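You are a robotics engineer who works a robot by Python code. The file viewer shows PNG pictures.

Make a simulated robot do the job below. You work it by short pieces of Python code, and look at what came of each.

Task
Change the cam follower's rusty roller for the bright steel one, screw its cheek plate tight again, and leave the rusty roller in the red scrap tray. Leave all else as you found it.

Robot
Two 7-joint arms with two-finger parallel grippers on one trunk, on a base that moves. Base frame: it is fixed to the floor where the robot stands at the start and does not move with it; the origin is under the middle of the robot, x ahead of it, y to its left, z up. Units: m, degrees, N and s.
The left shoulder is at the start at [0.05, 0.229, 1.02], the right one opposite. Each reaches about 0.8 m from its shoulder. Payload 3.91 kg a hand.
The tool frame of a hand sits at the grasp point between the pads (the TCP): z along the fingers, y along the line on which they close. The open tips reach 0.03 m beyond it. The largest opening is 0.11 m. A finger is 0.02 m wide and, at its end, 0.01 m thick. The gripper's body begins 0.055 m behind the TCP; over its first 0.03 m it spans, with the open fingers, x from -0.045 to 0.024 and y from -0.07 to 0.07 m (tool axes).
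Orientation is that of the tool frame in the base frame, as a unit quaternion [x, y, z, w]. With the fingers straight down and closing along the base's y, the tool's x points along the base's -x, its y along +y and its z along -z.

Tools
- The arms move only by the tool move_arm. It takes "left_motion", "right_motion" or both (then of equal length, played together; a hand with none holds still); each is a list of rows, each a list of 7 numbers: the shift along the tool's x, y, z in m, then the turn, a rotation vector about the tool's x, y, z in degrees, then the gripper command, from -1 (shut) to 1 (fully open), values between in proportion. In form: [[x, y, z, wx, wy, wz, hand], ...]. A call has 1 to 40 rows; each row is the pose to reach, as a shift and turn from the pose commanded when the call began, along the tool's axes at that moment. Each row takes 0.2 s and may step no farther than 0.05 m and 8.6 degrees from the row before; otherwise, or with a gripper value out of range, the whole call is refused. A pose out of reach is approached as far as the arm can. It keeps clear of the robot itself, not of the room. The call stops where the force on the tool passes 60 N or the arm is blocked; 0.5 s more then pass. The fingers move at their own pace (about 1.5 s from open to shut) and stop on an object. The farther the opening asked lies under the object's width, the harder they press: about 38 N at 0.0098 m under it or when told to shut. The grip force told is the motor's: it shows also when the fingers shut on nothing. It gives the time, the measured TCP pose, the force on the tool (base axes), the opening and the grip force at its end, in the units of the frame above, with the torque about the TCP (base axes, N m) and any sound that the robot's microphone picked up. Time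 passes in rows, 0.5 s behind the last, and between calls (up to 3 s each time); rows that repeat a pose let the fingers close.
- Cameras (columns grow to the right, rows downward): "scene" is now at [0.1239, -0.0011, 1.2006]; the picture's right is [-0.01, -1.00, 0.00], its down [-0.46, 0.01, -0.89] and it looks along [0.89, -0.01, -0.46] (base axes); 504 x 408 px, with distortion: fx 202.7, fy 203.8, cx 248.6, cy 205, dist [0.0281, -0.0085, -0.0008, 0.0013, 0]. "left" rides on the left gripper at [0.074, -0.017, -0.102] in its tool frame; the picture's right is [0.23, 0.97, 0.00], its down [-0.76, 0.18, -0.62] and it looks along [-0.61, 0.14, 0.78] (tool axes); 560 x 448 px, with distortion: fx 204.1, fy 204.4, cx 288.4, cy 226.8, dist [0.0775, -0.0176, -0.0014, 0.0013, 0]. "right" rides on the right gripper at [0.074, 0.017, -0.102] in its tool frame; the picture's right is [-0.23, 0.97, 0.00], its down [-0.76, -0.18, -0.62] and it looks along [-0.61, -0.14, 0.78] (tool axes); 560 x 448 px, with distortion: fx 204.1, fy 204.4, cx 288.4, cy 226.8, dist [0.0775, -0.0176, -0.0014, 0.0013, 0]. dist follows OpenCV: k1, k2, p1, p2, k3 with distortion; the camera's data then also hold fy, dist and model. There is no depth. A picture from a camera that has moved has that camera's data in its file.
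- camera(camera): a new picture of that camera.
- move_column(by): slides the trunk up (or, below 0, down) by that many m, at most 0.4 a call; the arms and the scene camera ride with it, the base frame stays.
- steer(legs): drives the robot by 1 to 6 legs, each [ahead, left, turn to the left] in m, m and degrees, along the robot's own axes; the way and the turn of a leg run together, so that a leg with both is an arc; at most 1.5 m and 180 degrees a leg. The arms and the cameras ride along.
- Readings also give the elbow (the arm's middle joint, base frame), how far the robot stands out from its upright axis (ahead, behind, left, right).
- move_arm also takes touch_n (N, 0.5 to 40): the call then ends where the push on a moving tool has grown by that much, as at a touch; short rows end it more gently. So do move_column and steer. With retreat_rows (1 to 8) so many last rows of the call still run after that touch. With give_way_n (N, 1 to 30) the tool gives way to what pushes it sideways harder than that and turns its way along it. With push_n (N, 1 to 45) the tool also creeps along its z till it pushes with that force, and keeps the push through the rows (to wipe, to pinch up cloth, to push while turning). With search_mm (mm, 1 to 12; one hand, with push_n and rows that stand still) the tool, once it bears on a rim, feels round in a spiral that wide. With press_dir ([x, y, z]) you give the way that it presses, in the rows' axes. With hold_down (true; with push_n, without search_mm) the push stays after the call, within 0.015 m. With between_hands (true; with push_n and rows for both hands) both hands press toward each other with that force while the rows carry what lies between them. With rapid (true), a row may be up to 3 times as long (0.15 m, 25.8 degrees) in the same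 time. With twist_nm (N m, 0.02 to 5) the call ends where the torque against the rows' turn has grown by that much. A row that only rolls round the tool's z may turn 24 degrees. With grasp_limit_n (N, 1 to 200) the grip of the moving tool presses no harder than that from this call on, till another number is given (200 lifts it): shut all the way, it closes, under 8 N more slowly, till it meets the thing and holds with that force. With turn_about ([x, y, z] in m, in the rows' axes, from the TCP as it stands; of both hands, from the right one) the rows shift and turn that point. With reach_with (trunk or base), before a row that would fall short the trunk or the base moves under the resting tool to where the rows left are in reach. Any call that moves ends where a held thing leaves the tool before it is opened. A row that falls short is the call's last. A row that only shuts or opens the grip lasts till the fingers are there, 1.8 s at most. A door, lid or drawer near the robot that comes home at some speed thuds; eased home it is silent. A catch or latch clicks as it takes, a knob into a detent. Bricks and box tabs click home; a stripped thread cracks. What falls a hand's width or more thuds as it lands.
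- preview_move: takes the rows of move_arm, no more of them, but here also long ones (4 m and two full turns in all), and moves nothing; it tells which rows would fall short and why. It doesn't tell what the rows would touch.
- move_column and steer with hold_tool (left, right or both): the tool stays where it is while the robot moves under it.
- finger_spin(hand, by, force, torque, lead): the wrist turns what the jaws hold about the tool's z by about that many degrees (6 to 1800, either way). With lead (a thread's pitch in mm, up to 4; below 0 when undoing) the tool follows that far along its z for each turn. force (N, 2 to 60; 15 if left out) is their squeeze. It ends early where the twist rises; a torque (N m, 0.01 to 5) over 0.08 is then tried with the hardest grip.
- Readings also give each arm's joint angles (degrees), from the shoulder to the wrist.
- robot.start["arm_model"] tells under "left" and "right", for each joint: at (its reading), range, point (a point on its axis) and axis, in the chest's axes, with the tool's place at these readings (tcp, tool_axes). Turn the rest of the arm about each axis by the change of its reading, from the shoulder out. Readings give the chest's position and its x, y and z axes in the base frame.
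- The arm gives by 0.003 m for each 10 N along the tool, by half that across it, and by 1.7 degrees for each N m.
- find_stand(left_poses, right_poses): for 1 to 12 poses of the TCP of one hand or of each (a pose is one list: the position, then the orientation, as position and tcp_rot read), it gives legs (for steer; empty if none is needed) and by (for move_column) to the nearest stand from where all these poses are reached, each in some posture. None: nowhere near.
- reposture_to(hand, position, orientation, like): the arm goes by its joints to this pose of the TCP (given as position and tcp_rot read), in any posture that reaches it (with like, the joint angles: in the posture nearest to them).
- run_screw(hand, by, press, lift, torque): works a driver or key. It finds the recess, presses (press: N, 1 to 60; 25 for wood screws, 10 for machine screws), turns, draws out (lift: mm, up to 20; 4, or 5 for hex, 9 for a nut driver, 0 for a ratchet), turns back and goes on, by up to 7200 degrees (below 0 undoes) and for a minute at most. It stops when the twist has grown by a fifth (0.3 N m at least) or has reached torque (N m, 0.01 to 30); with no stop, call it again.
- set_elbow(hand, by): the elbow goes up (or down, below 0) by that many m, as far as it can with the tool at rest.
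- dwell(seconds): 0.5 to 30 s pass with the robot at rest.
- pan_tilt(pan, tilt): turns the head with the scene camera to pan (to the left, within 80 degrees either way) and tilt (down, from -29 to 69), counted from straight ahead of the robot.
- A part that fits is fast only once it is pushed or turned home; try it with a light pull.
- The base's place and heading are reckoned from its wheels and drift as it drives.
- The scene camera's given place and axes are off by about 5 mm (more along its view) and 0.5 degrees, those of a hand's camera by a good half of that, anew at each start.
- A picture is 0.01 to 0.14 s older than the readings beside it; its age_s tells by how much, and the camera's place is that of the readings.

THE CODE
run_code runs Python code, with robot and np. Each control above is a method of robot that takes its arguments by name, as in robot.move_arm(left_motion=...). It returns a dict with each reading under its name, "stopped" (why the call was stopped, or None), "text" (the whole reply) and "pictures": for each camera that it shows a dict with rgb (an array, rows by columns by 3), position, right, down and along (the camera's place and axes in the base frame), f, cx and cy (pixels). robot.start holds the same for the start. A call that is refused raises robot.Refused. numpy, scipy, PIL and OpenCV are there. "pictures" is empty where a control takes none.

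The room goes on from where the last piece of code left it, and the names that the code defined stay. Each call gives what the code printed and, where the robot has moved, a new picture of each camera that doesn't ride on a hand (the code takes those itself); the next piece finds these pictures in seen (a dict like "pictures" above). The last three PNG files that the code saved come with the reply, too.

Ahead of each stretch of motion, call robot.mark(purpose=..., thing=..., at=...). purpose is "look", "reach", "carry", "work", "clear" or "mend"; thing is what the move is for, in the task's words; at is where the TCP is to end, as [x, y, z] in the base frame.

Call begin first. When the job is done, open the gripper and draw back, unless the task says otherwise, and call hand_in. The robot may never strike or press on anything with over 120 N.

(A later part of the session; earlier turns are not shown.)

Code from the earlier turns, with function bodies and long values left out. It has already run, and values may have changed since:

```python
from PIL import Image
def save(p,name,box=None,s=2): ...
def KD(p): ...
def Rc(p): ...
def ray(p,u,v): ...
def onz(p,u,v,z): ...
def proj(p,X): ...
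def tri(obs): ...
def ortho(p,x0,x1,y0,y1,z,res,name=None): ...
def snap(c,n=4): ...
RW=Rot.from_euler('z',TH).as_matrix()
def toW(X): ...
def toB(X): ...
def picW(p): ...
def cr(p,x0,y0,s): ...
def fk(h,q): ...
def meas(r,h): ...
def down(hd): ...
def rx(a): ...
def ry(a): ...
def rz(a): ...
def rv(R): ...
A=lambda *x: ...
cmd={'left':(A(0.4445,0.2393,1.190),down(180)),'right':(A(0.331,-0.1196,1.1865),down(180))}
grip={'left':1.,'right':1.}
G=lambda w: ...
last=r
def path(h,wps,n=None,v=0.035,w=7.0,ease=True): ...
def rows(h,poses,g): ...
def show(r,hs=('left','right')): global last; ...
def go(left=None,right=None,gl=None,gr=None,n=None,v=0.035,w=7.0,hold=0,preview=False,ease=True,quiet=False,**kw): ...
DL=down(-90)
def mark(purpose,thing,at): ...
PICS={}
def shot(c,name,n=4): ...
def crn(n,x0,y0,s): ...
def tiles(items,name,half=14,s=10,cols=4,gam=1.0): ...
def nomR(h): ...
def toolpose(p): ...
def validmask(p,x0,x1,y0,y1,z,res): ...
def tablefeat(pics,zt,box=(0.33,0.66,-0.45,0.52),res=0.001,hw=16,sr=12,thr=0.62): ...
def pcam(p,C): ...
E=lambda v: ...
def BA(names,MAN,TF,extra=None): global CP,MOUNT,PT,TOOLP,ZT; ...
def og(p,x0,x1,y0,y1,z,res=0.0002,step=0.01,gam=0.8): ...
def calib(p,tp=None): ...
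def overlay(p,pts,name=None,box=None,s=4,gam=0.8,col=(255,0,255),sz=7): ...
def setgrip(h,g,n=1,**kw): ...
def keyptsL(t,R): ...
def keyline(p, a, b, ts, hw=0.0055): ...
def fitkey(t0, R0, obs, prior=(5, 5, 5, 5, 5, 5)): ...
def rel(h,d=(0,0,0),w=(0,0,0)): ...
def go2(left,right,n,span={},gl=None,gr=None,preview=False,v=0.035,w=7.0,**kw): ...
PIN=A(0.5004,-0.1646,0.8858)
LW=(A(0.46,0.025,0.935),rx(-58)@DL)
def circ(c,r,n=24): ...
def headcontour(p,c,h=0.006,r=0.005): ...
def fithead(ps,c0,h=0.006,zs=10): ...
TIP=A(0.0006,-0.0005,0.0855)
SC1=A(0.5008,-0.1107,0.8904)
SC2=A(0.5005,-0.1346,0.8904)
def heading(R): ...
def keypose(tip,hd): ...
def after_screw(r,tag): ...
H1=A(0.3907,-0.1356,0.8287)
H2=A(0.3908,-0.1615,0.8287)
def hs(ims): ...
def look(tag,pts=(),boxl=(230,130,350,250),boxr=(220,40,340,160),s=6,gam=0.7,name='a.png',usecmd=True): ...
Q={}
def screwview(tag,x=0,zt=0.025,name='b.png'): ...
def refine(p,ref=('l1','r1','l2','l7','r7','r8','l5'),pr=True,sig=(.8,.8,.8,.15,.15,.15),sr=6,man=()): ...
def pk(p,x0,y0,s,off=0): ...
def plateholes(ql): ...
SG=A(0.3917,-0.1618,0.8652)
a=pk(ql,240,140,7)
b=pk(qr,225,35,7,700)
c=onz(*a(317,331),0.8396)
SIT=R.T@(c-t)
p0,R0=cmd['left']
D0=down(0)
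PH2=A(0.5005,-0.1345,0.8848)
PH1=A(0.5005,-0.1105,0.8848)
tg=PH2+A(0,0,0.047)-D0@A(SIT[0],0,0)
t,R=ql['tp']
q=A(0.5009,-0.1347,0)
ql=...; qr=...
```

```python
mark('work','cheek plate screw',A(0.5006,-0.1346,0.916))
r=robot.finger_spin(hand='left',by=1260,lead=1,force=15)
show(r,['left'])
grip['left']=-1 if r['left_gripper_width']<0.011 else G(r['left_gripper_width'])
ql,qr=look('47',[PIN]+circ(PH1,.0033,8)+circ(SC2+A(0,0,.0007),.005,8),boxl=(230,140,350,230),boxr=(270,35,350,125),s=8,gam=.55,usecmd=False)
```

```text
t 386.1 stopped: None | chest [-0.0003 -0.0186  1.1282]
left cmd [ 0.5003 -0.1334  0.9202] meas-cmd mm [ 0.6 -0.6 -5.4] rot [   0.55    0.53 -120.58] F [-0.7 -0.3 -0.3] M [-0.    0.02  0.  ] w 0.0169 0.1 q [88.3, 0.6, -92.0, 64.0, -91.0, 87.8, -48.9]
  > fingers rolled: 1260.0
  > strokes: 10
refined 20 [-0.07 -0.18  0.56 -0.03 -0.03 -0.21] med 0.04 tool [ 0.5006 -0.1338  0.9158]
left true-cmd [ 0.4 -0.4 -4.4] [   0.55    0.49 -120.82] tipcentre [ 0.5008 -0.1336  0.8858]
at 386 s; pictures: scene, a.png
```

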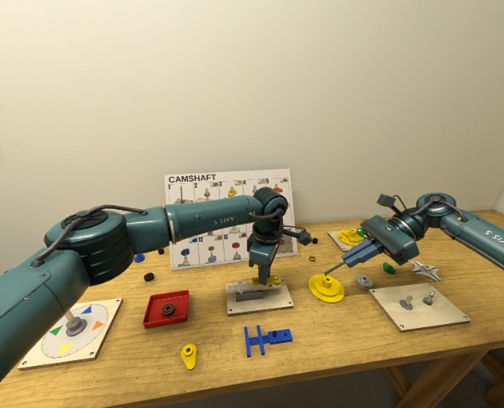

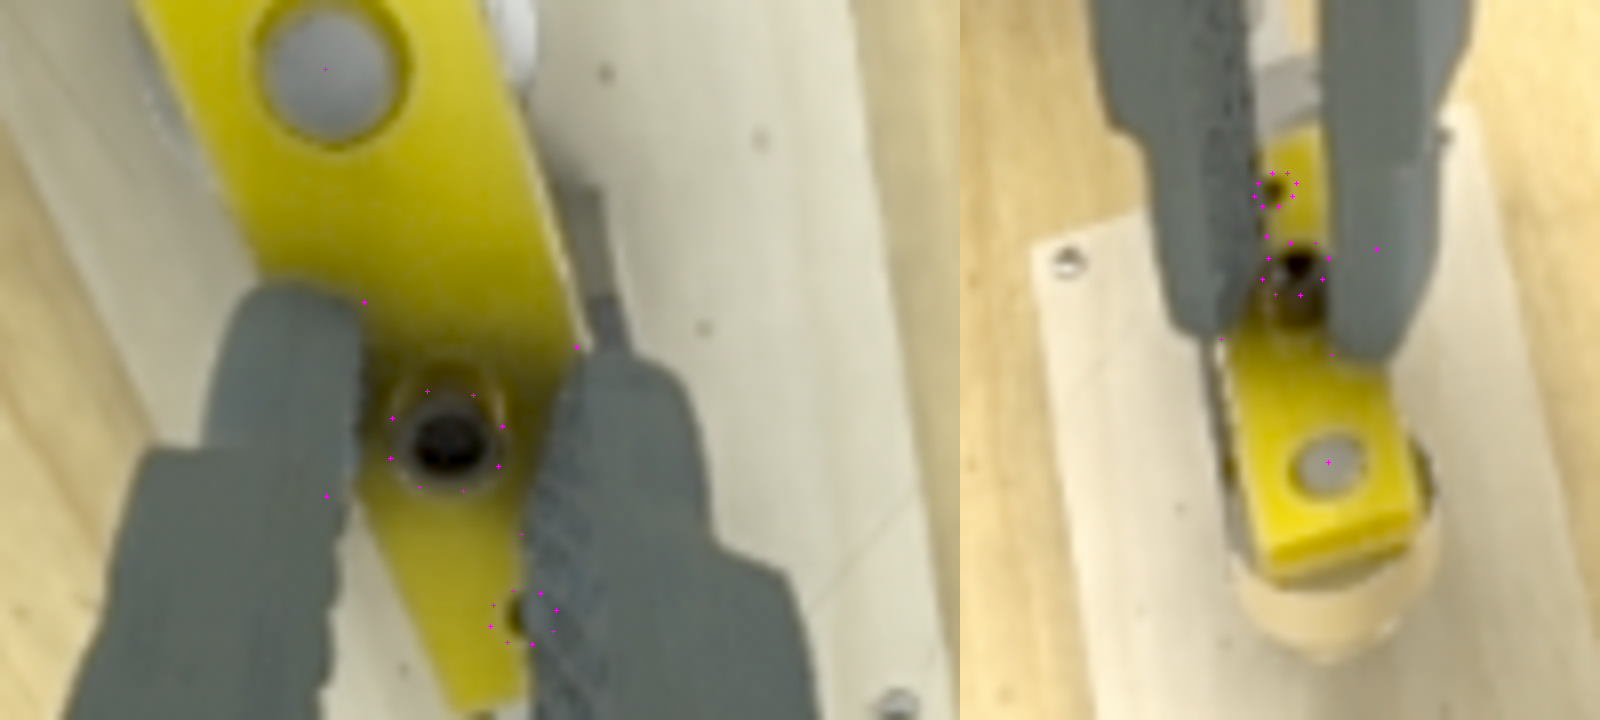

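```python
cmd['left']=ql['tp'];p0,R0=cmd['left']
SG=A(0.3915,-0.1353,0.8652)
mark('reach','cheek plate screw',SG)
go(left=[(p0+A(0,0,0.016),R0),(A(0.47,-0.135,0.94),down(-110)),(SG+A(0.008,0,0.045),down(-93)),(SG+A(0,0,0.013),DL)],n=9,gl=G(0.022))
ql,qr=look('48',[PIN,H1,H2,A(0.3915,-0.1353,0.8396)]+circ(PH1,.0033,8)+circ(SC2+A(0,0,.0007),.005,8),boxl=(240,130,340,230),boxr=(225,35,345,175),s=7)
```

```text
t 388.3 stopped: None | chest [-0.0002 -0.0186  1.1282]
left cmd [ 0.3915 -0.1353  0.8782] meas-cmd mm [ 1.3 -0.6 -1.6] rot [0.09 0.07 0.33] F [ 1.1 -0.4 -0.9] M [-0.02 -0.02  0.04] w 0.0221 0.0 q [84.8, 4.5, -95.2, 88.9, -95.0, 84.4, 2.9]
  > left joints allow a turn about the tool's z of: [170.0, -170.0]
few features
left true-cmd [ 0.7 -0.2 -0.6] [0.07 0.02 0.21] tipcentre [ 0.3922 -0.1355  0.8476]
at 388 s; pictures: scene, a.png
```

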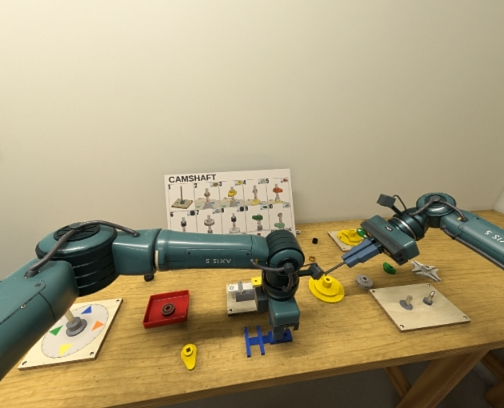

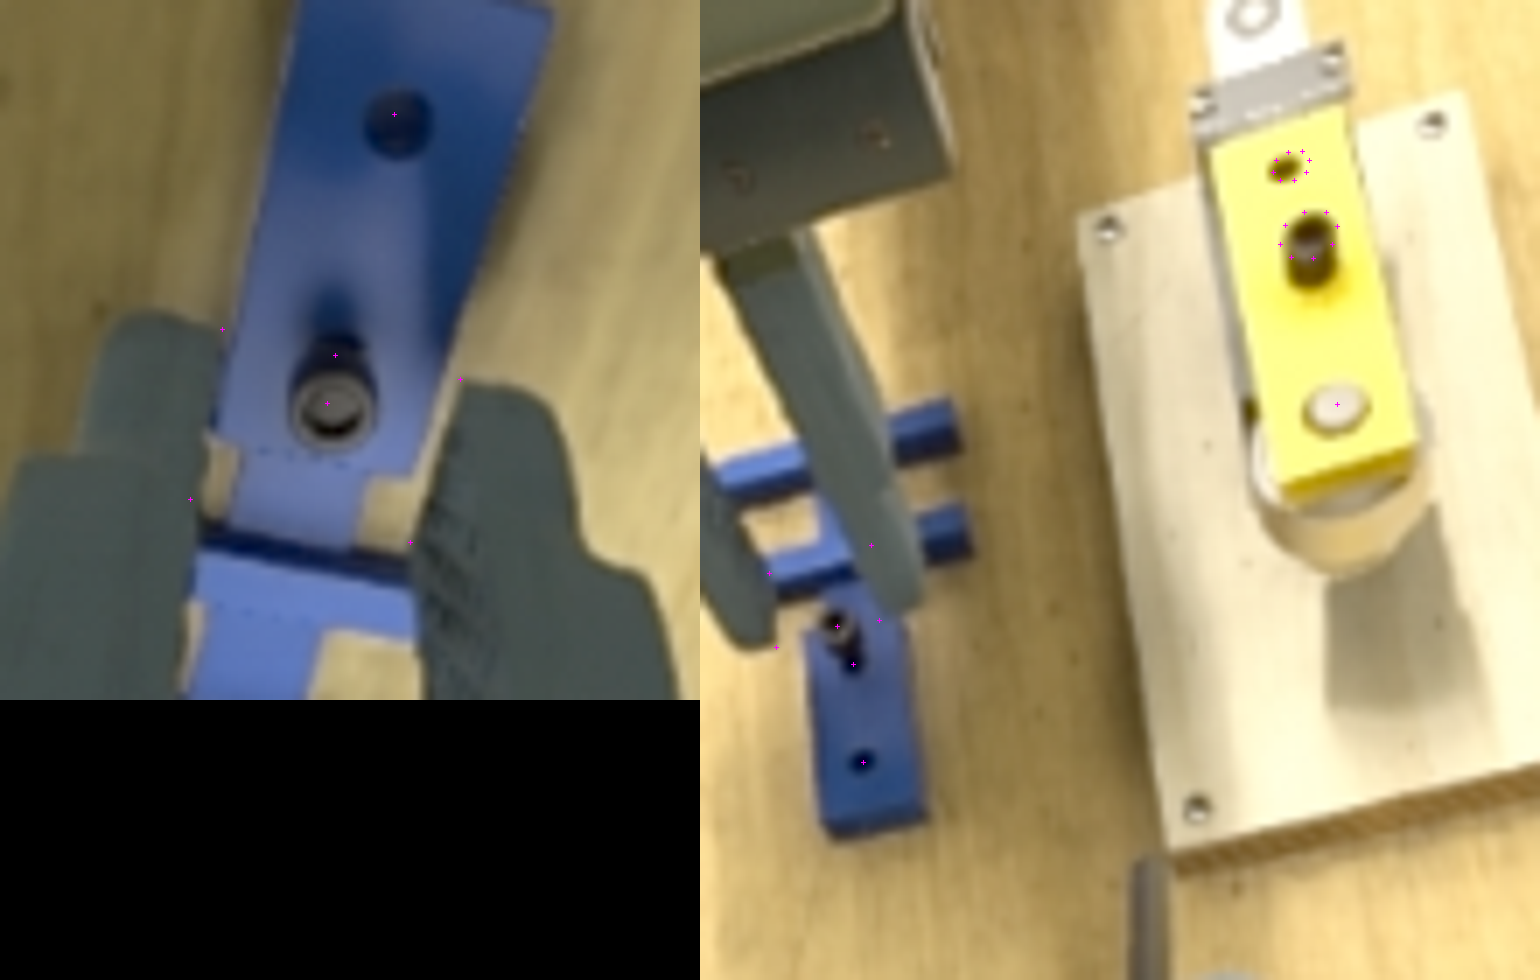

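```python
a=pk(ql,240,130,7);b=pk(qr,225,35,7,700)
ql=refine(PICS['l48'],man=[(H2,a(398,124)[1:])]*2+[(A(0.3915,-0.1353,0.8396),a(332,411)[1:])]);a=pk(ql,240,130,7)
c=onz(*a(332,411),0.8396);PH1n=onz(*b(1285,168),0.8848);print(c,PH1n)
cmd['left']=(ql['tp'][0]*.7+cmd['left'][0]*.3,DL)
go(left=[(A(c[0],c[1],0.8654),DL)],n=3,gl=G(0.017))
setgrip('left',-1,grasp_limit_n=20)
assert 0.007<last['left_gripper_width']<0.011
ql,qr=look('49',[H2],name='c.png');t,R=ql['tp'];SIT=R.T@(c-t);print('head top in tool',SIT)
p0,R0=cmd['left'];D1=down(-42)
tg=PH1n+A(0,0,0.047)
mark('carry','cheek plate screw',tg-A(0,0,0.012))
go(left=[(p0+A(0,0,0.014),R0),(p0+A(0.005,0,0.055),down(-83)),(A(0.45,-0.116,0.955),down(-60)),(tg+A(0,0,0.014),down(-43)),(tg,D1)],gl=-1,n=11)
ql,qr=look('50',[PIN]+circ(PH1n,.0033,8)+circ(SC2+A(0,0,.0007),.005,8),boxl=(240,120,360,230),boxr=(270,15,350,125),s=7,gam=.55)
t,R=ql['tp'];print('hole in tool',R.T@(PH1n-t));screwview('50',0,0.0256)
```

```text
refined 5 [ 0.55 -0.44 -0.94  0.03 -0.04 -0.01] med 0.12 tool [ 0.3927 -0.1359  0.8767]
[ 0.3915 -0.1354  0.8396] [ 0.4994 -0.1106  0.8848]
t 389.4 stopped: None | chest [-0.0002 -0.0185  1.1282]
left cmd [ 0.3915 -0.1354  0.8654] meas-cmd mm [-0.6  1.2  1.6] rot [0.09 0.07 0.33] F [ 0.1  1.2 -0.2] M [-0.01  0.01 -0.03] w 0.0168 0.2 q [83.9, 4.6, -96.1, 88.9, -95.9, 83.5, 3.1]
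  > left joints allow a turn about the tool's z of: [170.0, -170.0]
t 390.3 stopped: None | chest [-0.0003 -0.0186  1.1282]
left cmd [ 0.3915 -0.1354  0.8654] meas-cmd mm [-0.6  1.4  1.5] rot [0.09 0.07 0.33] F [0.4 0.6 0.5] M [0.   0.   0.01] w 0.0088 23.0 q [83.9, 4.6, -96.1, 88.9, -95.9, 83.5, 3.1]
  > left joints allow a turn about the tool's z of: [170.0, -170.0]
few features
left true-cmd [-0.2  0.5  1.7] [0.09 0.05 0.19] tipcentre [ 0.3913 -0.1349  0.8371]
head top in tool [ 0.0005 -0.0002  0.0275]
t 392.9 stopped: None | chest [-0.0002 -0.0185  1.1282]
left cmd [ 0.4994 -0.1106  0.9318] meas-cmd mm [-0.3  1.7  1.2] rot [ 0.1  -0.06 -0.04] F [-0.7  0.1 -0.7] M [0.01 0.01 0.  ] w 0.0088 23.5 q [89.7, 5.6, -90.7, 70.0, -90.2, 89.3, 30.1]
  > left joints allow a turn about the tool's z of: [200.0, -140.0]
refined 50 [ 0.49 -0.82  0.81  0.06 -0.07 -0.28] med 0.05 tool [ 0.4998 -0.1108  0.9335]
left true-cmd [ 0.3 -0.2  1.7] [ 0.12 -0.11 -0.31] tipcentre [ 0.4998 -0.1108  0.9035]
hole in tool [-0.0004  0.0002  0.0487]
at 393 s; pictures: scene, c.png, a.png, b.png
```

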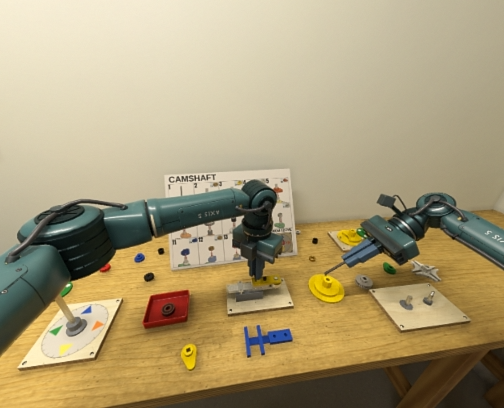

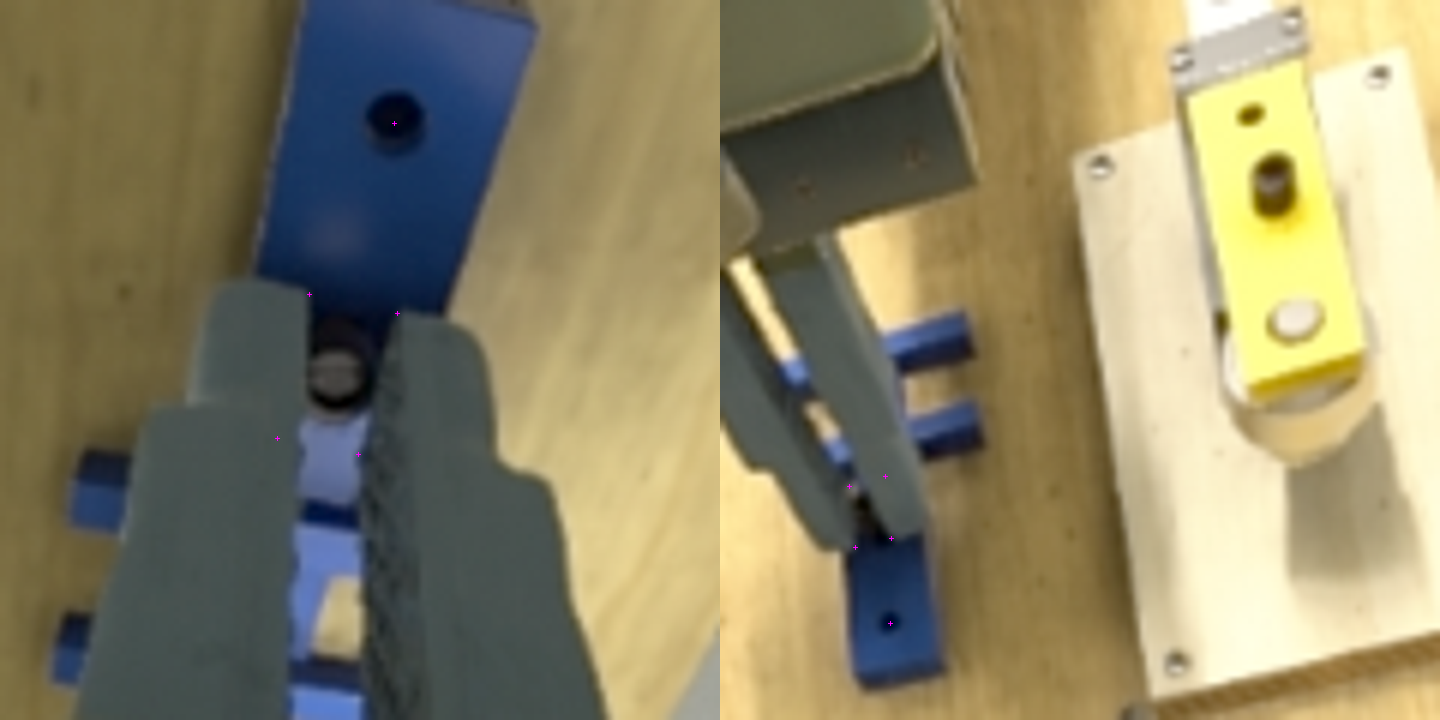

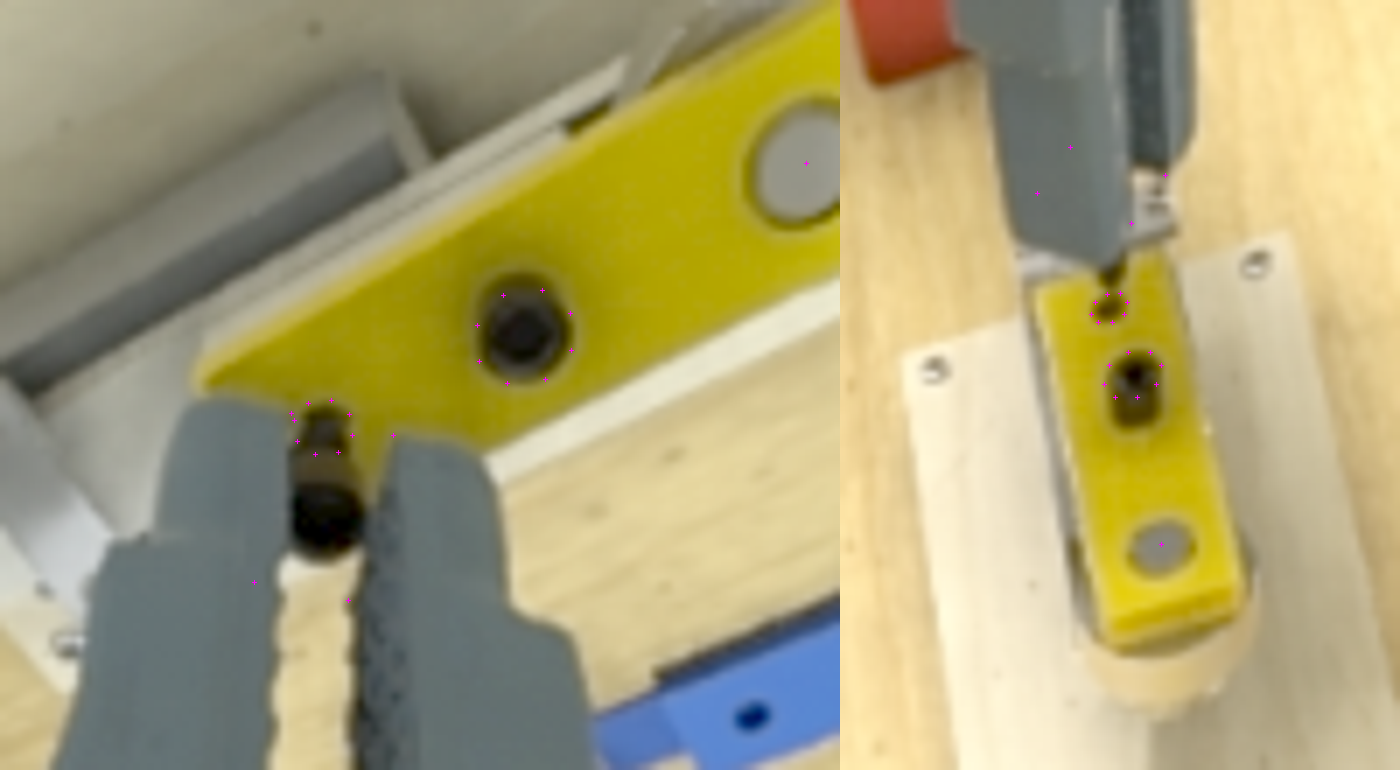

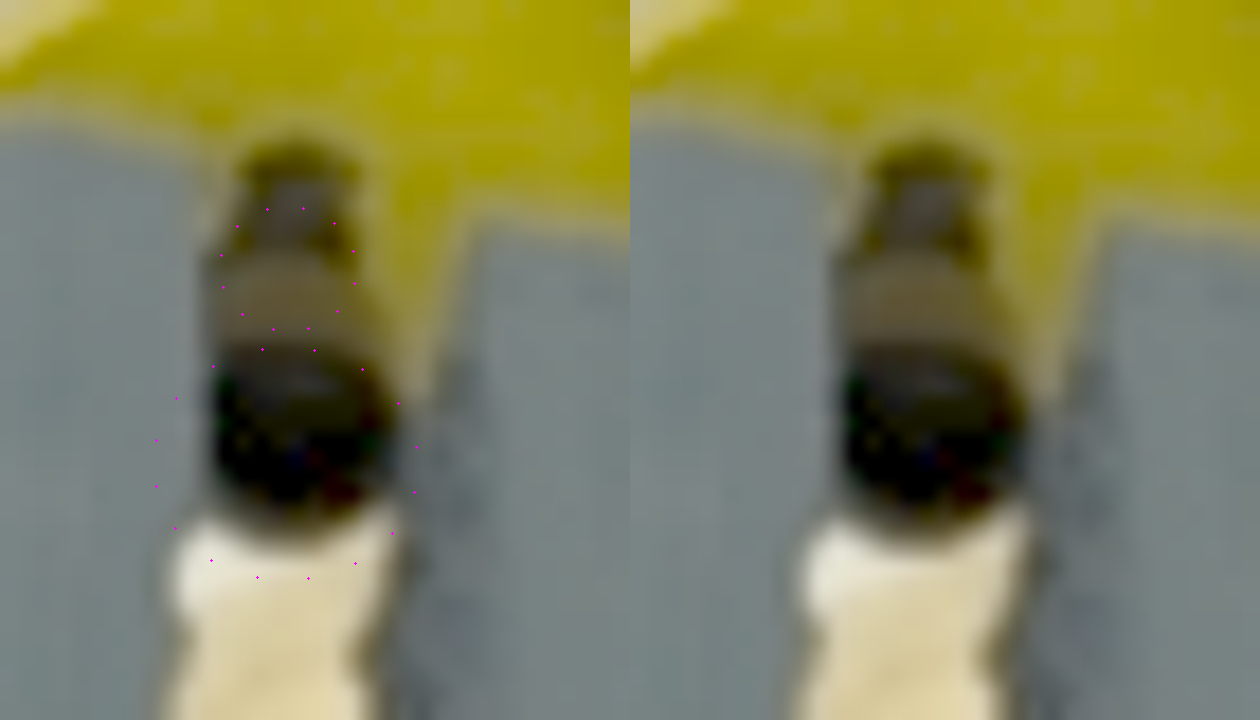

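```python
cmd['left']=ql['tp'];q=A(0.4993,-0.1104,0);R0=cmd['left'][1]
r=go(left=[(q+A(0,0,0.930),D1),(q+A(0,0,0.9258),D1),(q+A(0.0011,0,0.9238),D1),(q+A(0.0011,0,0.919),D1)],n=10,touch_n=3,gl=-1)
ql,qr=look('51',[PIN]+circ(SC1+A(0,0,.004),.005,8)+circ(SC2+A(0,0,.0007),.005,8),boxl=(240,120,360,230),boxr=(270,15,350,125),s=7,gam=.55,usecmd=False)
```

```text
(cmd of left is uncertain; planned end [ 0.5004 -0.1104  0.919 ] )
t 395.3 stopped: stopped in row 10 (left hand): the force on the tool changed by as much as was asked; the commanded pose now lies on the row's line, as far along as the tool got | chest [-0.0002 -0.0186  1.1282]
left cmd [ 0.5009 -0.1097  0.9223] meas-cmd mm [0. 0. 0.] rot [0. 0. 0.] F [ 0.3 -1.3  0.9] M [0.01 0.03 0.01] w 0.0078 19.6 q [88.6, 5.6, -91.2, 69.6, -90.5, 88.5, 30.2]
  > left joints allow a turn about the tool's z of: [200.0, -140.0]
  > stopped in row 10 (left hand): the force on the tool changed by as much as was asked; the commanded pose now lies on the row's line, as far along as the tool got
refined 49 [-0.52 -0.31 -0.61 -0.02 -0.04 -0.16] med 0.06 tool [ 0.5    -0.1103  0.9218]
left true-cmd [-0.9 -0.6 -0.5] [-0.02  0.01 -0.14] tipcentre [ 0.4998 -0.1102  0.8918]
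at 395 s; pictures: scene, a.png
```

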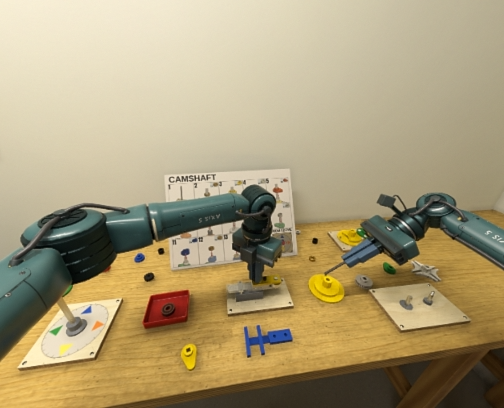

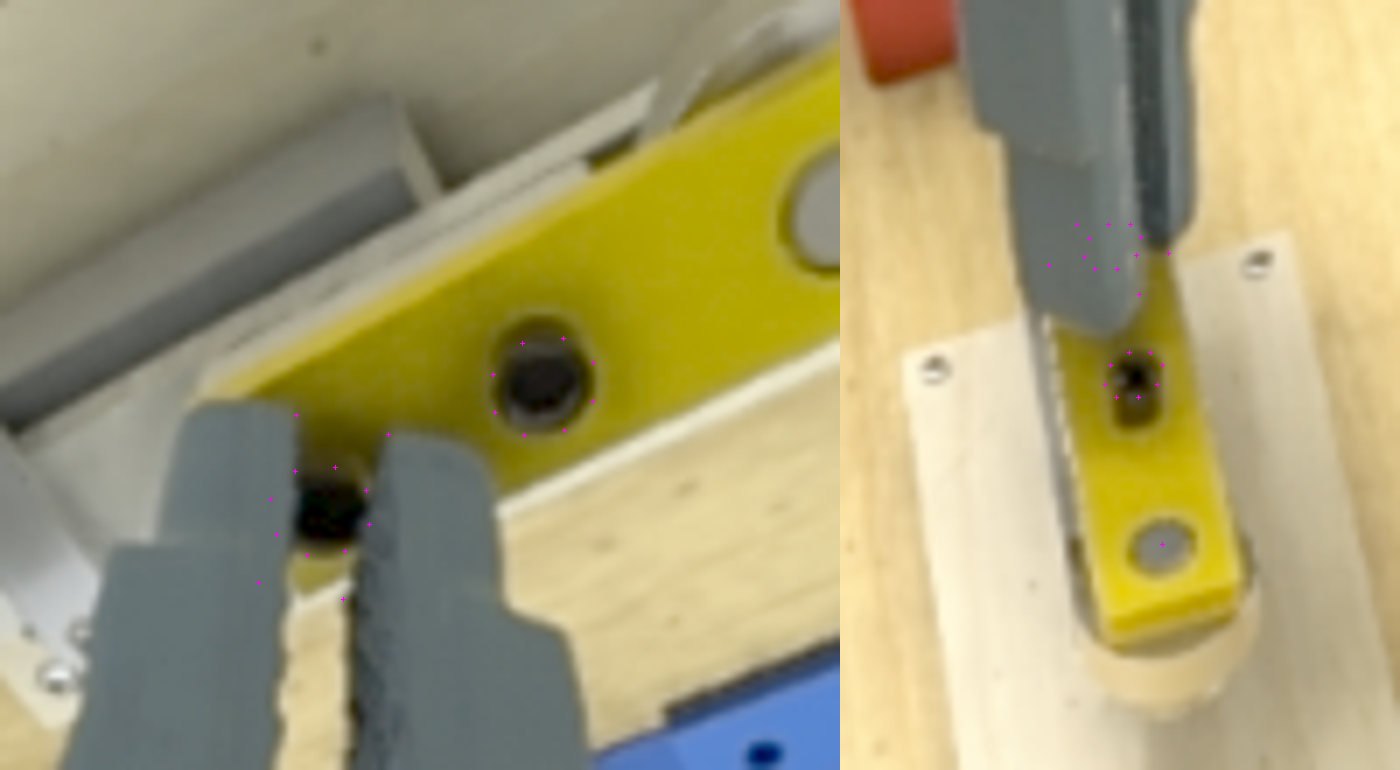

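```python
cmd['left']=ql['tp'];p0,R0=cmd['left']
mark('work','cheek plate screw',A(0.5006,-0.1107,0.9165))
def strokes(n,d0=(0,0,0),end_open=False,tw=0.12):
    rs=[];d=np.zeros(3);go_=G(0.015)
    for i in range(n):
        rs+=[[*d,0,0,a,-1] for a in (23.9,47.8,71.7,95.6,95.6)]+[[*d,0,0,95.6,go_]]
        if end_open and i==n-1: break
        rs+=[[*d,0,0,a,go_] for a in (71.7,47.8,23.9,0)]
        d=d+A(0,0,0.000266)+(A(*d0) if i==0 else 0)
        rs+=[[*d,0,0,0,go_],[*d,0,0,0,-1]]
    rs=[[float(x) for x in q] for q in rs]
    r=robot.move_arm(left_motion=rs,twist_nm=tw,grasp_limit_n=15);cmd['left']=rel('left',rs[-1][:3],rs[-1][3:6]);grip['left']=rs[-1][6];show(r,['left']);return r
d0=R0.T@(A(0.5006,-0.1106,0.9205)-p0);print(d0)
r=strokes(3,d0)
ql,qr=look('52',[PIN]+circ(SC1+A(0,0,.0033),.005,8)+circ(SC2+A(0,0,.0007),.005,8),boxl=(240,120,360,230),boxr=(270,15,350,125),s=7,gam=.55,usecmd=False)
```

```text
[ 0.0007 -0.0002  0.0013]
t 404.9 stopped: None | chest [-0.0002 -0.0185  1.1282]
left cmd [ 0.5006 -0.1106  0.9197] meas-cmd mm [ 0.3 -0.  -1.5] rot [-0.24 -0.    0.03] F [-0.3  1.1  0.4] M [-0.01 -0.02 -0.01] w 0.0092 15.1 q [87.9, 5.6, -90.7, 69.6, -91.3, 88.3, 30.1]
  > left joints allow a turn about the tool's z of: [200.0, -140.0]
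refined 47 [ 0.21 -0.25  0.03 -0.01 -0.06 -0.12] med 0.05 tool [ 0.5008 -0.1107  0.9189]
left true-cmd [ 0.2 -0.1 -0.8] [-0.32 -0.1  -0.04] tipcentre [ 0.5007 -0.1108  0.8889]
at 405 s; pictures: scene, a.png
```

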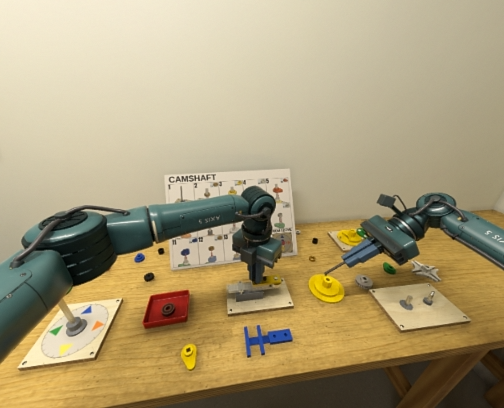

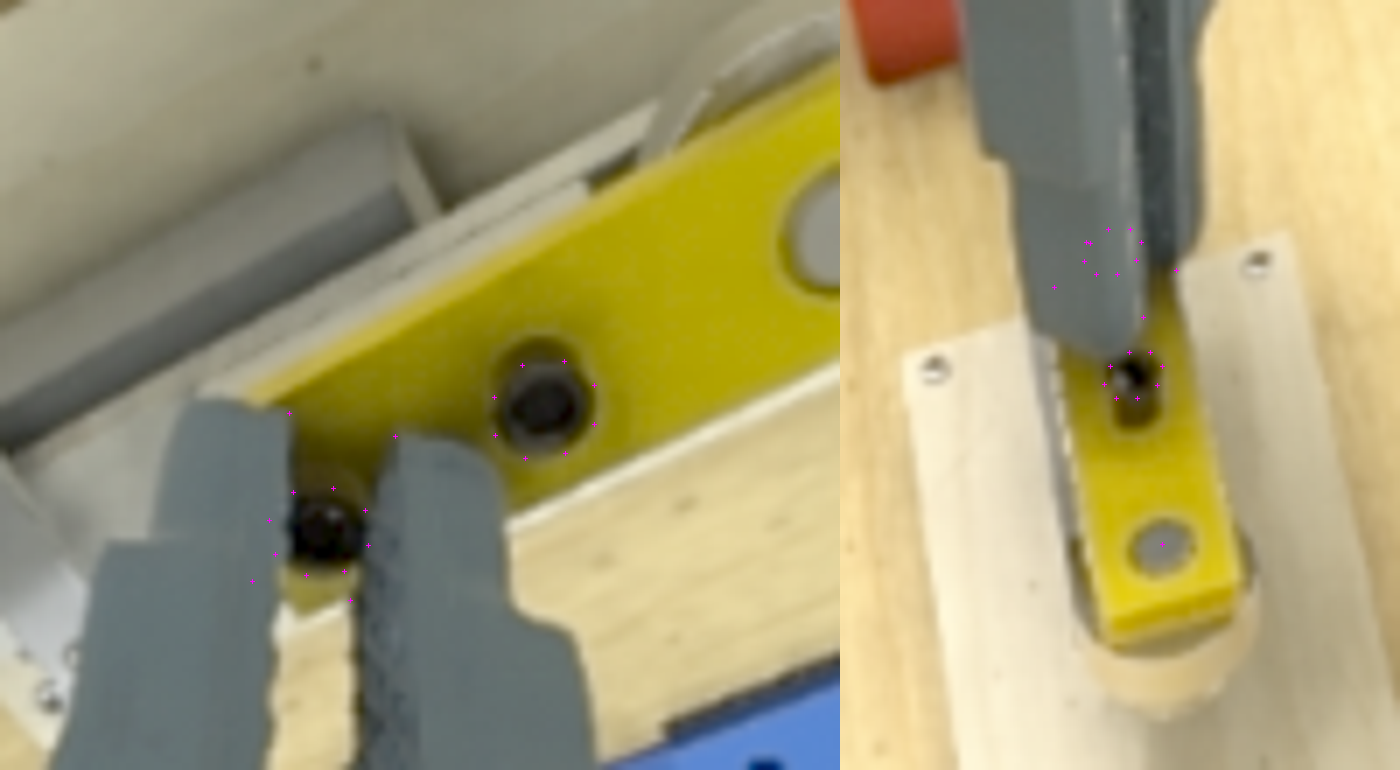

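```python
for k in range(3):
    r=strokes(3,(0,0,-0.0003))
    if r['stopped']: break
ql,qr=look('53',[PIN]+circ(SC1+A(0,0,.0009),.005,8)+circ(SC2+A(0,0,.0007),.005,8),boxl=(260,150,340,220),boxr=(270,35,350,105),s=9,gam=.55,usecmd=False)
```

```text
t 414.7 stopped: None | chest [ 0.0001 -0.0186  1.1282]
left cmd [ 0.5006 -0.1106  0.9192] meas-cmd mm [-0.3 -0.3 -1.8] rot [-0.14 -0.06  0.14] F [ 3.2 -0.   0.5] M [-0.   -0.04 -0.03] w 0.0092 21.6 q [87.7, 5.6, -90.5, 69.6, -91.7, 88.4, 30.3]
  > left joints allow a turn about the tool's z of: [200.0, -140.0]
t 424.6 stopped: None | chest [-0.0002 -0.0185  1.1282]
left cmd [ 0.5006 -0.1106  0.9187] meas-cmd mm [-0.7  0.2 -1.8] rot [-0.35 -0.2   0.14] F [ 0.2  0.3 -0.5] M [-0.01  0.02 -0.05] w 0.0086 24.0 q [87.4, 5.8, -90.2, 69.8, -92.0, 88.4, 30.3]
  > left joints allow a turn about the tool's z of: [200.0, -140.0]
t 434.7 stopped: None | chest [-0.0005 -0.0198  1.133 ]
left cmd [ 0.5006 -0.1106  0.9182] meas-cmd mm [ 0.8 -0.2 -1.7] rot [-0.34  0.05 -0.08] F [ 0.1  0.8 -0.6] M [ 0.06 -0.02 -0.01] w 0.0084 26.3 q [87.3, 5.6, -90.8, 69.6, -91.9, 88.0, 30.0]
  > left joints allow a turn about the tool's z of: [200.0, -140.0]
refined 45 [-0.3  -0.42 -0.15  0.03 -0.08 -0.09] med 0.05 tool [ 0.5005 -0.1105  0.9163]
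left true-cmd [-0.1  0.1 -1.9] [-0.25 -0.1  -0.21] tipcentre [ 0.5004 -0.1106  0.8863]
at 435 s; pictures: scene, a.png
```

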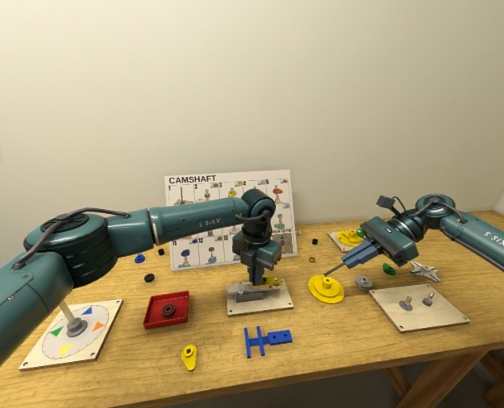

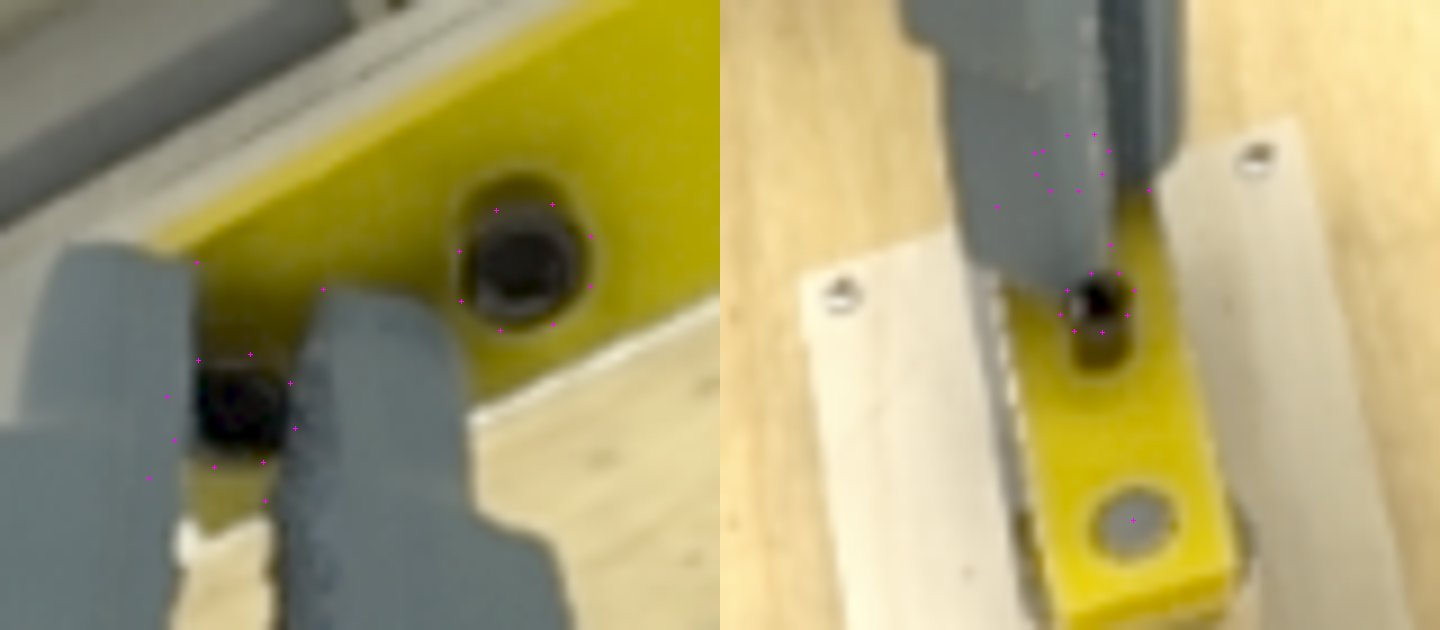

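```python
r=strokes(3,(0,0,-0.0003),end_open=True)
if r['left_gripper_width']<0.012:
    cmd['left']=meas(r,'left');setgrip('left',G(0.015))
cmd['right']=qr['tp'];p0,R0=cmd['left']
mvl=[(p0+A(0,0,0.02),R0),(A(0.485,-0.06,0.965),rx(-25)@down(-112)),LW]
tg=keypose(SC1+A(0,0,0.007),115)
mvr=[(A(0.48,-0.23,1.015),rx(25)@down(102)),keypose(SC1+A(0,-0.003,0.022),115),tg]
go2(mvl,mvr,20,dict(left=(0,13),right=(6,20)),preview=True)
mark('carry','hex key',tg[0])
go2(mvl,mvr,20,dict(left=(0,13),right=(6,20)),gl=[G(0.015)]*4+[G(0.03)]*16,gr=-1)
def after_screw(r,tag):
    show(r,['right'])
    l=shot('left','l'+tag);rr=shot('right','r'+tag);rr['cmd']=None;l['cmd']=None
    ql=refine(l,pr=False);qr=refine(rr);t,R=qr['tp'];tip=t+R@TIP;print('tip',tip,'heading',heading(R),'z',R[:,2])
    kp=[tip]+circ(SC1,.005,8)+circ(SC2,.005,8);u,v=proj(ql,SC2)[0].astype(int)
    Image.fromarray(np.hstack([overlay(ql,kp,None,(u-25,v-30,u+25,v+40),12,gam=.6,sz=3),overlay(qr,kp,None,(254,125,324,195),12,gam=.6,sz=3)])).save('a.png')
    Q['l'+tag]=ql;Q['r'+tag]=qr
    return ql,qr
ql,qr=after_screw(last,'54')
```

```text
t 442.8 stopped: None | chest [-0.0006 -0.0199  1.1331]
left cmd [ 0.5006 -0.1106  0.918 ] meas-cmd mm [ 0.4  0.3 -1.2] rot [-0.36  0.11 -0.21] F [-0.9  0.4 -0.5] M [ 0.03 -0.03  0.  ] w 0.0145 0.0 q [87.6, 5.7, -91.3, 69.6, -91.3, 87.7, -65.8]
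  > left joints allow a turn about the tool's z of: [100.0, -230.0]
every row is in reach
t 447.3 stopped: None | chest [-0.0006 -0.0198  1.133 ]
left cmd [0.46  0.025 0.935] meas-cmd mm [-0.2  0.  -2.5] rot [-0.24  0.15 -0.01] F [ 1.2  0.7 -0.4] M [-0.01  0.   -0.01] w 0.0296 0.1 q [56.5, 55.8, -66.3, 107.5, -66.8, 46.2, -51.7]
right cmd [ 0.5015 -0.111   0.9829] meas-cmd mm [-2.7  1.2 -0.6] rot [ 0.01 -0.16  0.09] F [-0.2  1.2 -1.1] M [ 0.04  0.01 -0.03] w 0.0046 37.8 q [89.3, 12.7, -81.3, 76.1, -92.8, 98.0, -59.7]
  > left joints allow a turn about the tool's z of: [120.0, -290.0]
  > right joints allow a turn about the tool's z of: [230.0, -110.0]
t 447.3 stopped: None | chest [-0.0006 -0.0198  1.133 ]
right cmd [ 0.5015 -0.111   0.9829] meas-cmd mm [-2.7  1.2 -0.6] rot [ 0.01 -0.16  0.09] F [-0.2  1.2 -1.1] M [ 0.04  0.01 -0.03] w 0.0046 37.8 q [89.3, 12.7, -81.3, 76.1, -92.8, 98.0, -59.7]
  > left joints allow a turn about the tool's z of: [120.0, -290.0]
  > right joints allow a turn about the tool's z of: [230.0, -110.0]
refined 37 [ 0.5  -0.29 -0.4  -0.09 -0.02 -0.09] med 0.02 tool [ 0.5006 -0.11    0.9828]
tip [ 0.5002 -0.1098  0.8973] heading 114.98527189318649 z [ 0.0029 -0.0015 -1.    ]
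at 447 s; pictures: scene, a.png
```

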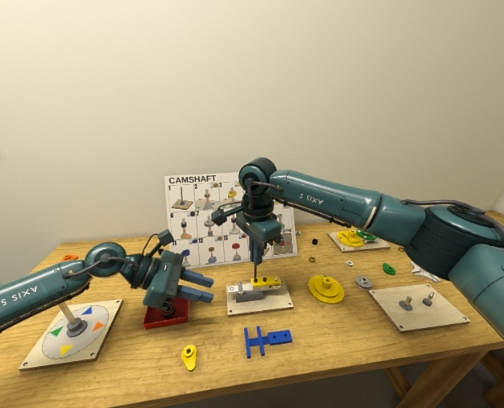

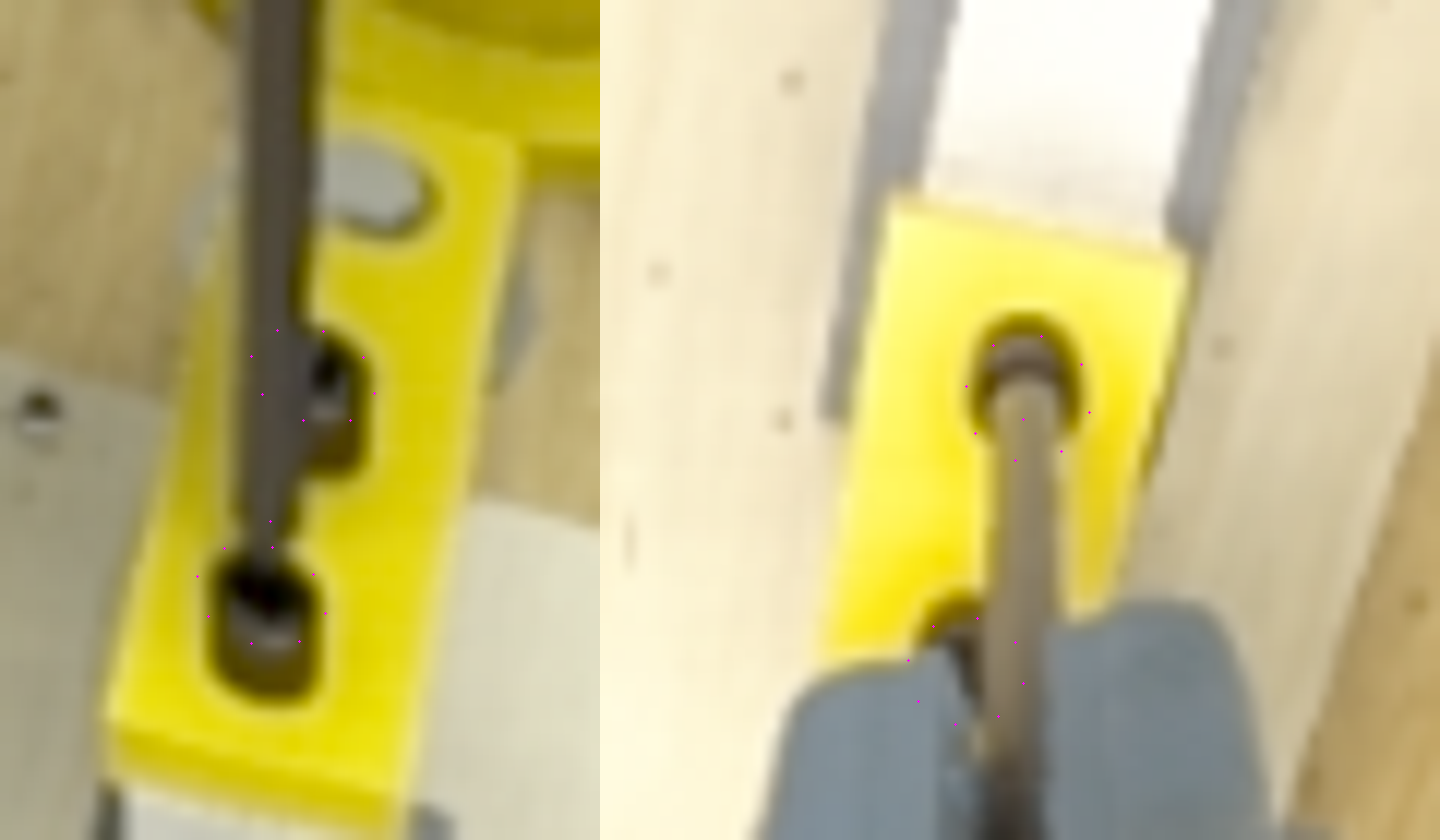

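```python
mark('work','cheek plate screw',cmd['right'][0]-A(0,0,0.01))
r=robot.run_screw(hand='right',by=540,press=10,lift=5,torque=0.55)
ql,qr=after_screw(r,'55')
```

```text
t 463.4 stopped: the grip bears no more twist | chest [-0.0008 -0.0198  1.1329]
right cmd [ 0.5015 -0.111   0.9829] meas-cmd mm [-0.5  1.4 -8.8] rot [  -0.72    0.62 -111.8 ] F [-0.8 -0.7  0.2] M [-0.    0.14  0.03] w 0.0046 38.1 q [87.2, 12.4, -80.1, 75.6, -94.3, 98.6, 51.5]
  > turned: 20.0
  > stopped: the grip bears no more twist
refined 67 [ 0.34 -1.46 -0.15  0.15 -0.05 -0.12] med 0.05 tool [ 0.5007 -0.1111  0.973 ]
tip [ 0.5001 -0.1101  0.8875] heading 3.1244581984674773 z [-0.0128  0.0046 -0.9999]
at 463 s; pictures: scene, a.png
```

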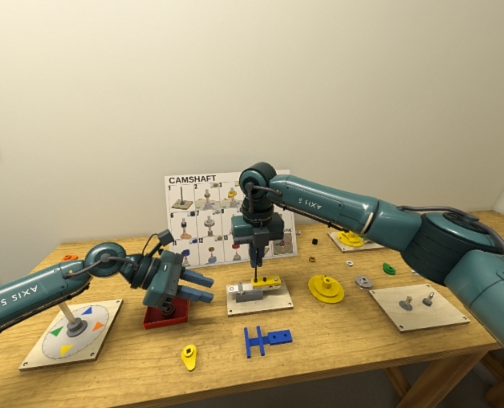

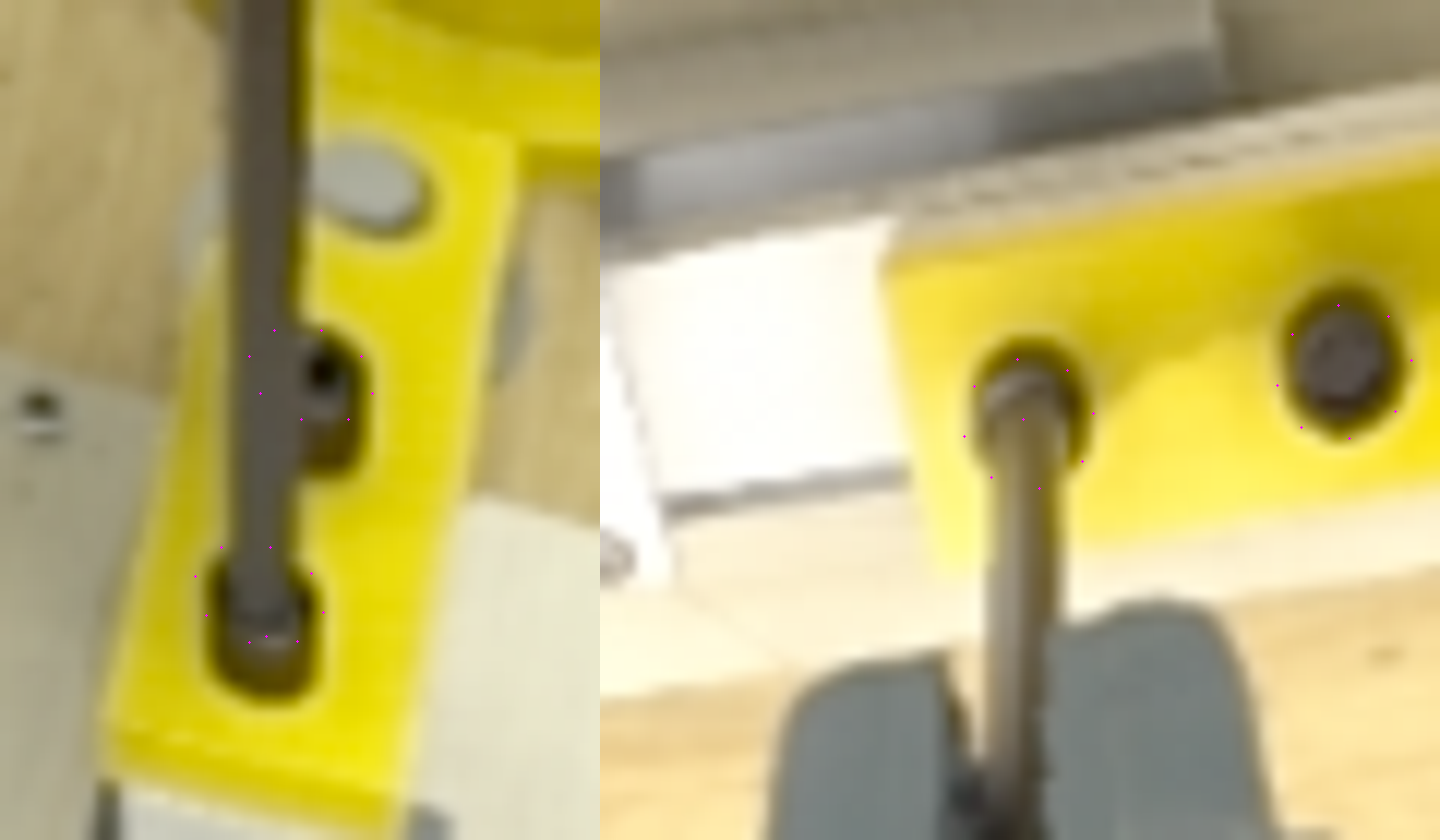

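```python
cmd['right']=qr['tp']
def turn(a,dz=0,**kw):
    r=robot.move_arm(right_motion=[[0,0,dz,0,0,a,-1]]*3,**kw);cmd['right']=rel('right',(0,0,dz),(0,0,a))
    global last;last=r
    print(a,'hd',round(heading(meas(r,'right')[1]),1),'M',(np.array(r['right_moment'])@RW).round(2),'F',(np.array(r['right_wrist_force'])@RW).round(1),'w',r['right_gripper_width'],r['right_gripper_force'],r['stopped'],[l for l in r['text'].split('\n') if 'sound' in l or 'heard' in l]);return r
tot=0
for i,a in enumerate([6,4,3,3,3,3,3,3]):
    r=turn(a,0.001 if i==0 else 0);tot+=a
    if r['right_gripper_width']>0.0060 or abs(r['right_moment'][2])>0.9: break
print(tot)
```

```text
6 hd -2.5 M [-0.01  0.03  0.34] F [-0.9  1.   3.1] w 0.0047 37.9 None []
4 hd -6.2 M [0.1 0.1 0.4] F [-1.8 -0.1  4. ] w 0.0044 38.3 None []
3 hd -8.8 M [0.02 0.1  0.41] F [-1.7 -1.3  3.9] w 0.0047 37.7 None []
3 hd -12.3 M [0.13 0.03 0.36] F [-1.2 -0.5  2.6] w 0.0048 37.8 None []
3 hd -15.1 M [ 0.19 -0.02  0.43] F [ 0.7 -0.4  2. ] w 0.005 38.2 None []
3 hd -18.1 M [0.28 0.09 0.42] F [-0.4  0.4  2.3] w 0.0053 38.3 None []
3 hd -20.9 M [0.32 0.02 0.44] F [-1.3  1.1  3. ] w 0.0059 38.0 None []
3 hd -24.2 M [ 0.33 -0.05  0.49] F [-0.   1.   3.9] w 0.0064 38.3 None []
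28
at 469 s; pictures: scene
```

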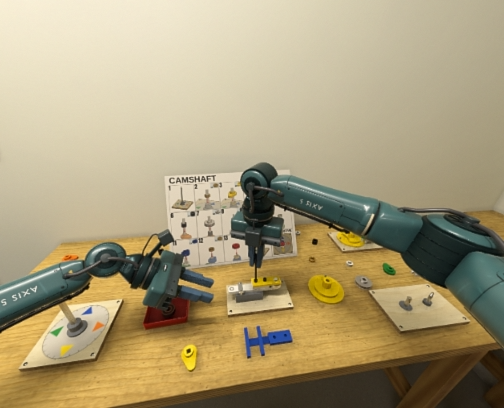

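```python
mark('clear','cheek plate screw',cmd['right'][0]+A(0,0,0.01))
tot=0
for a in [-10,-5,-3,-3,-3,-3]:
    r=turn(a);tot+=a
    if r['right_moment'][2]<0.08: break
print(tot)
ql,qr=after_screw(r,'56')
```

```text
-10 hd -14.6 M [0.09 0.01 0.29] F [-0.1  0.3  5.2] w 0.0046 38.5 None []
-5 hd -10.3 M [ 0.05 -0.01  0.06] F [-0.8  1.3  5.1] w 0.0044 37.9 None []
-15
t 470.5 stopped: None | chest [-0.001  -0.0197  1.133 ]
right cmd [ 0.5006 -0.111   0.972 ] meas-cmd mm [0.2 1.7 0.4] rot [-0.21 -0.51 -0.43] F [-0.8  1.3  5.1] M [ 0.05 -0.01  0.06] w 0.0044 37.9 q [87.1, 12.4, -80.0, 75.8, -94.7, 98.5, 65.2]
  > right joints allow a turn about the tool's z of: [110.0, -230.0]
refined 68 [ 0.33 -0.65 -0.04  0.   -0.07 -0.19] med 0.05 tool [ 0.5008 -0.1106  0.9729]
tip [ 0.5011 -0.1102  0.8874] heading -10.466612575165163 z [-0.0042  0.0007 -1.    ]
at 471 s; pictures: scene, a.png
```

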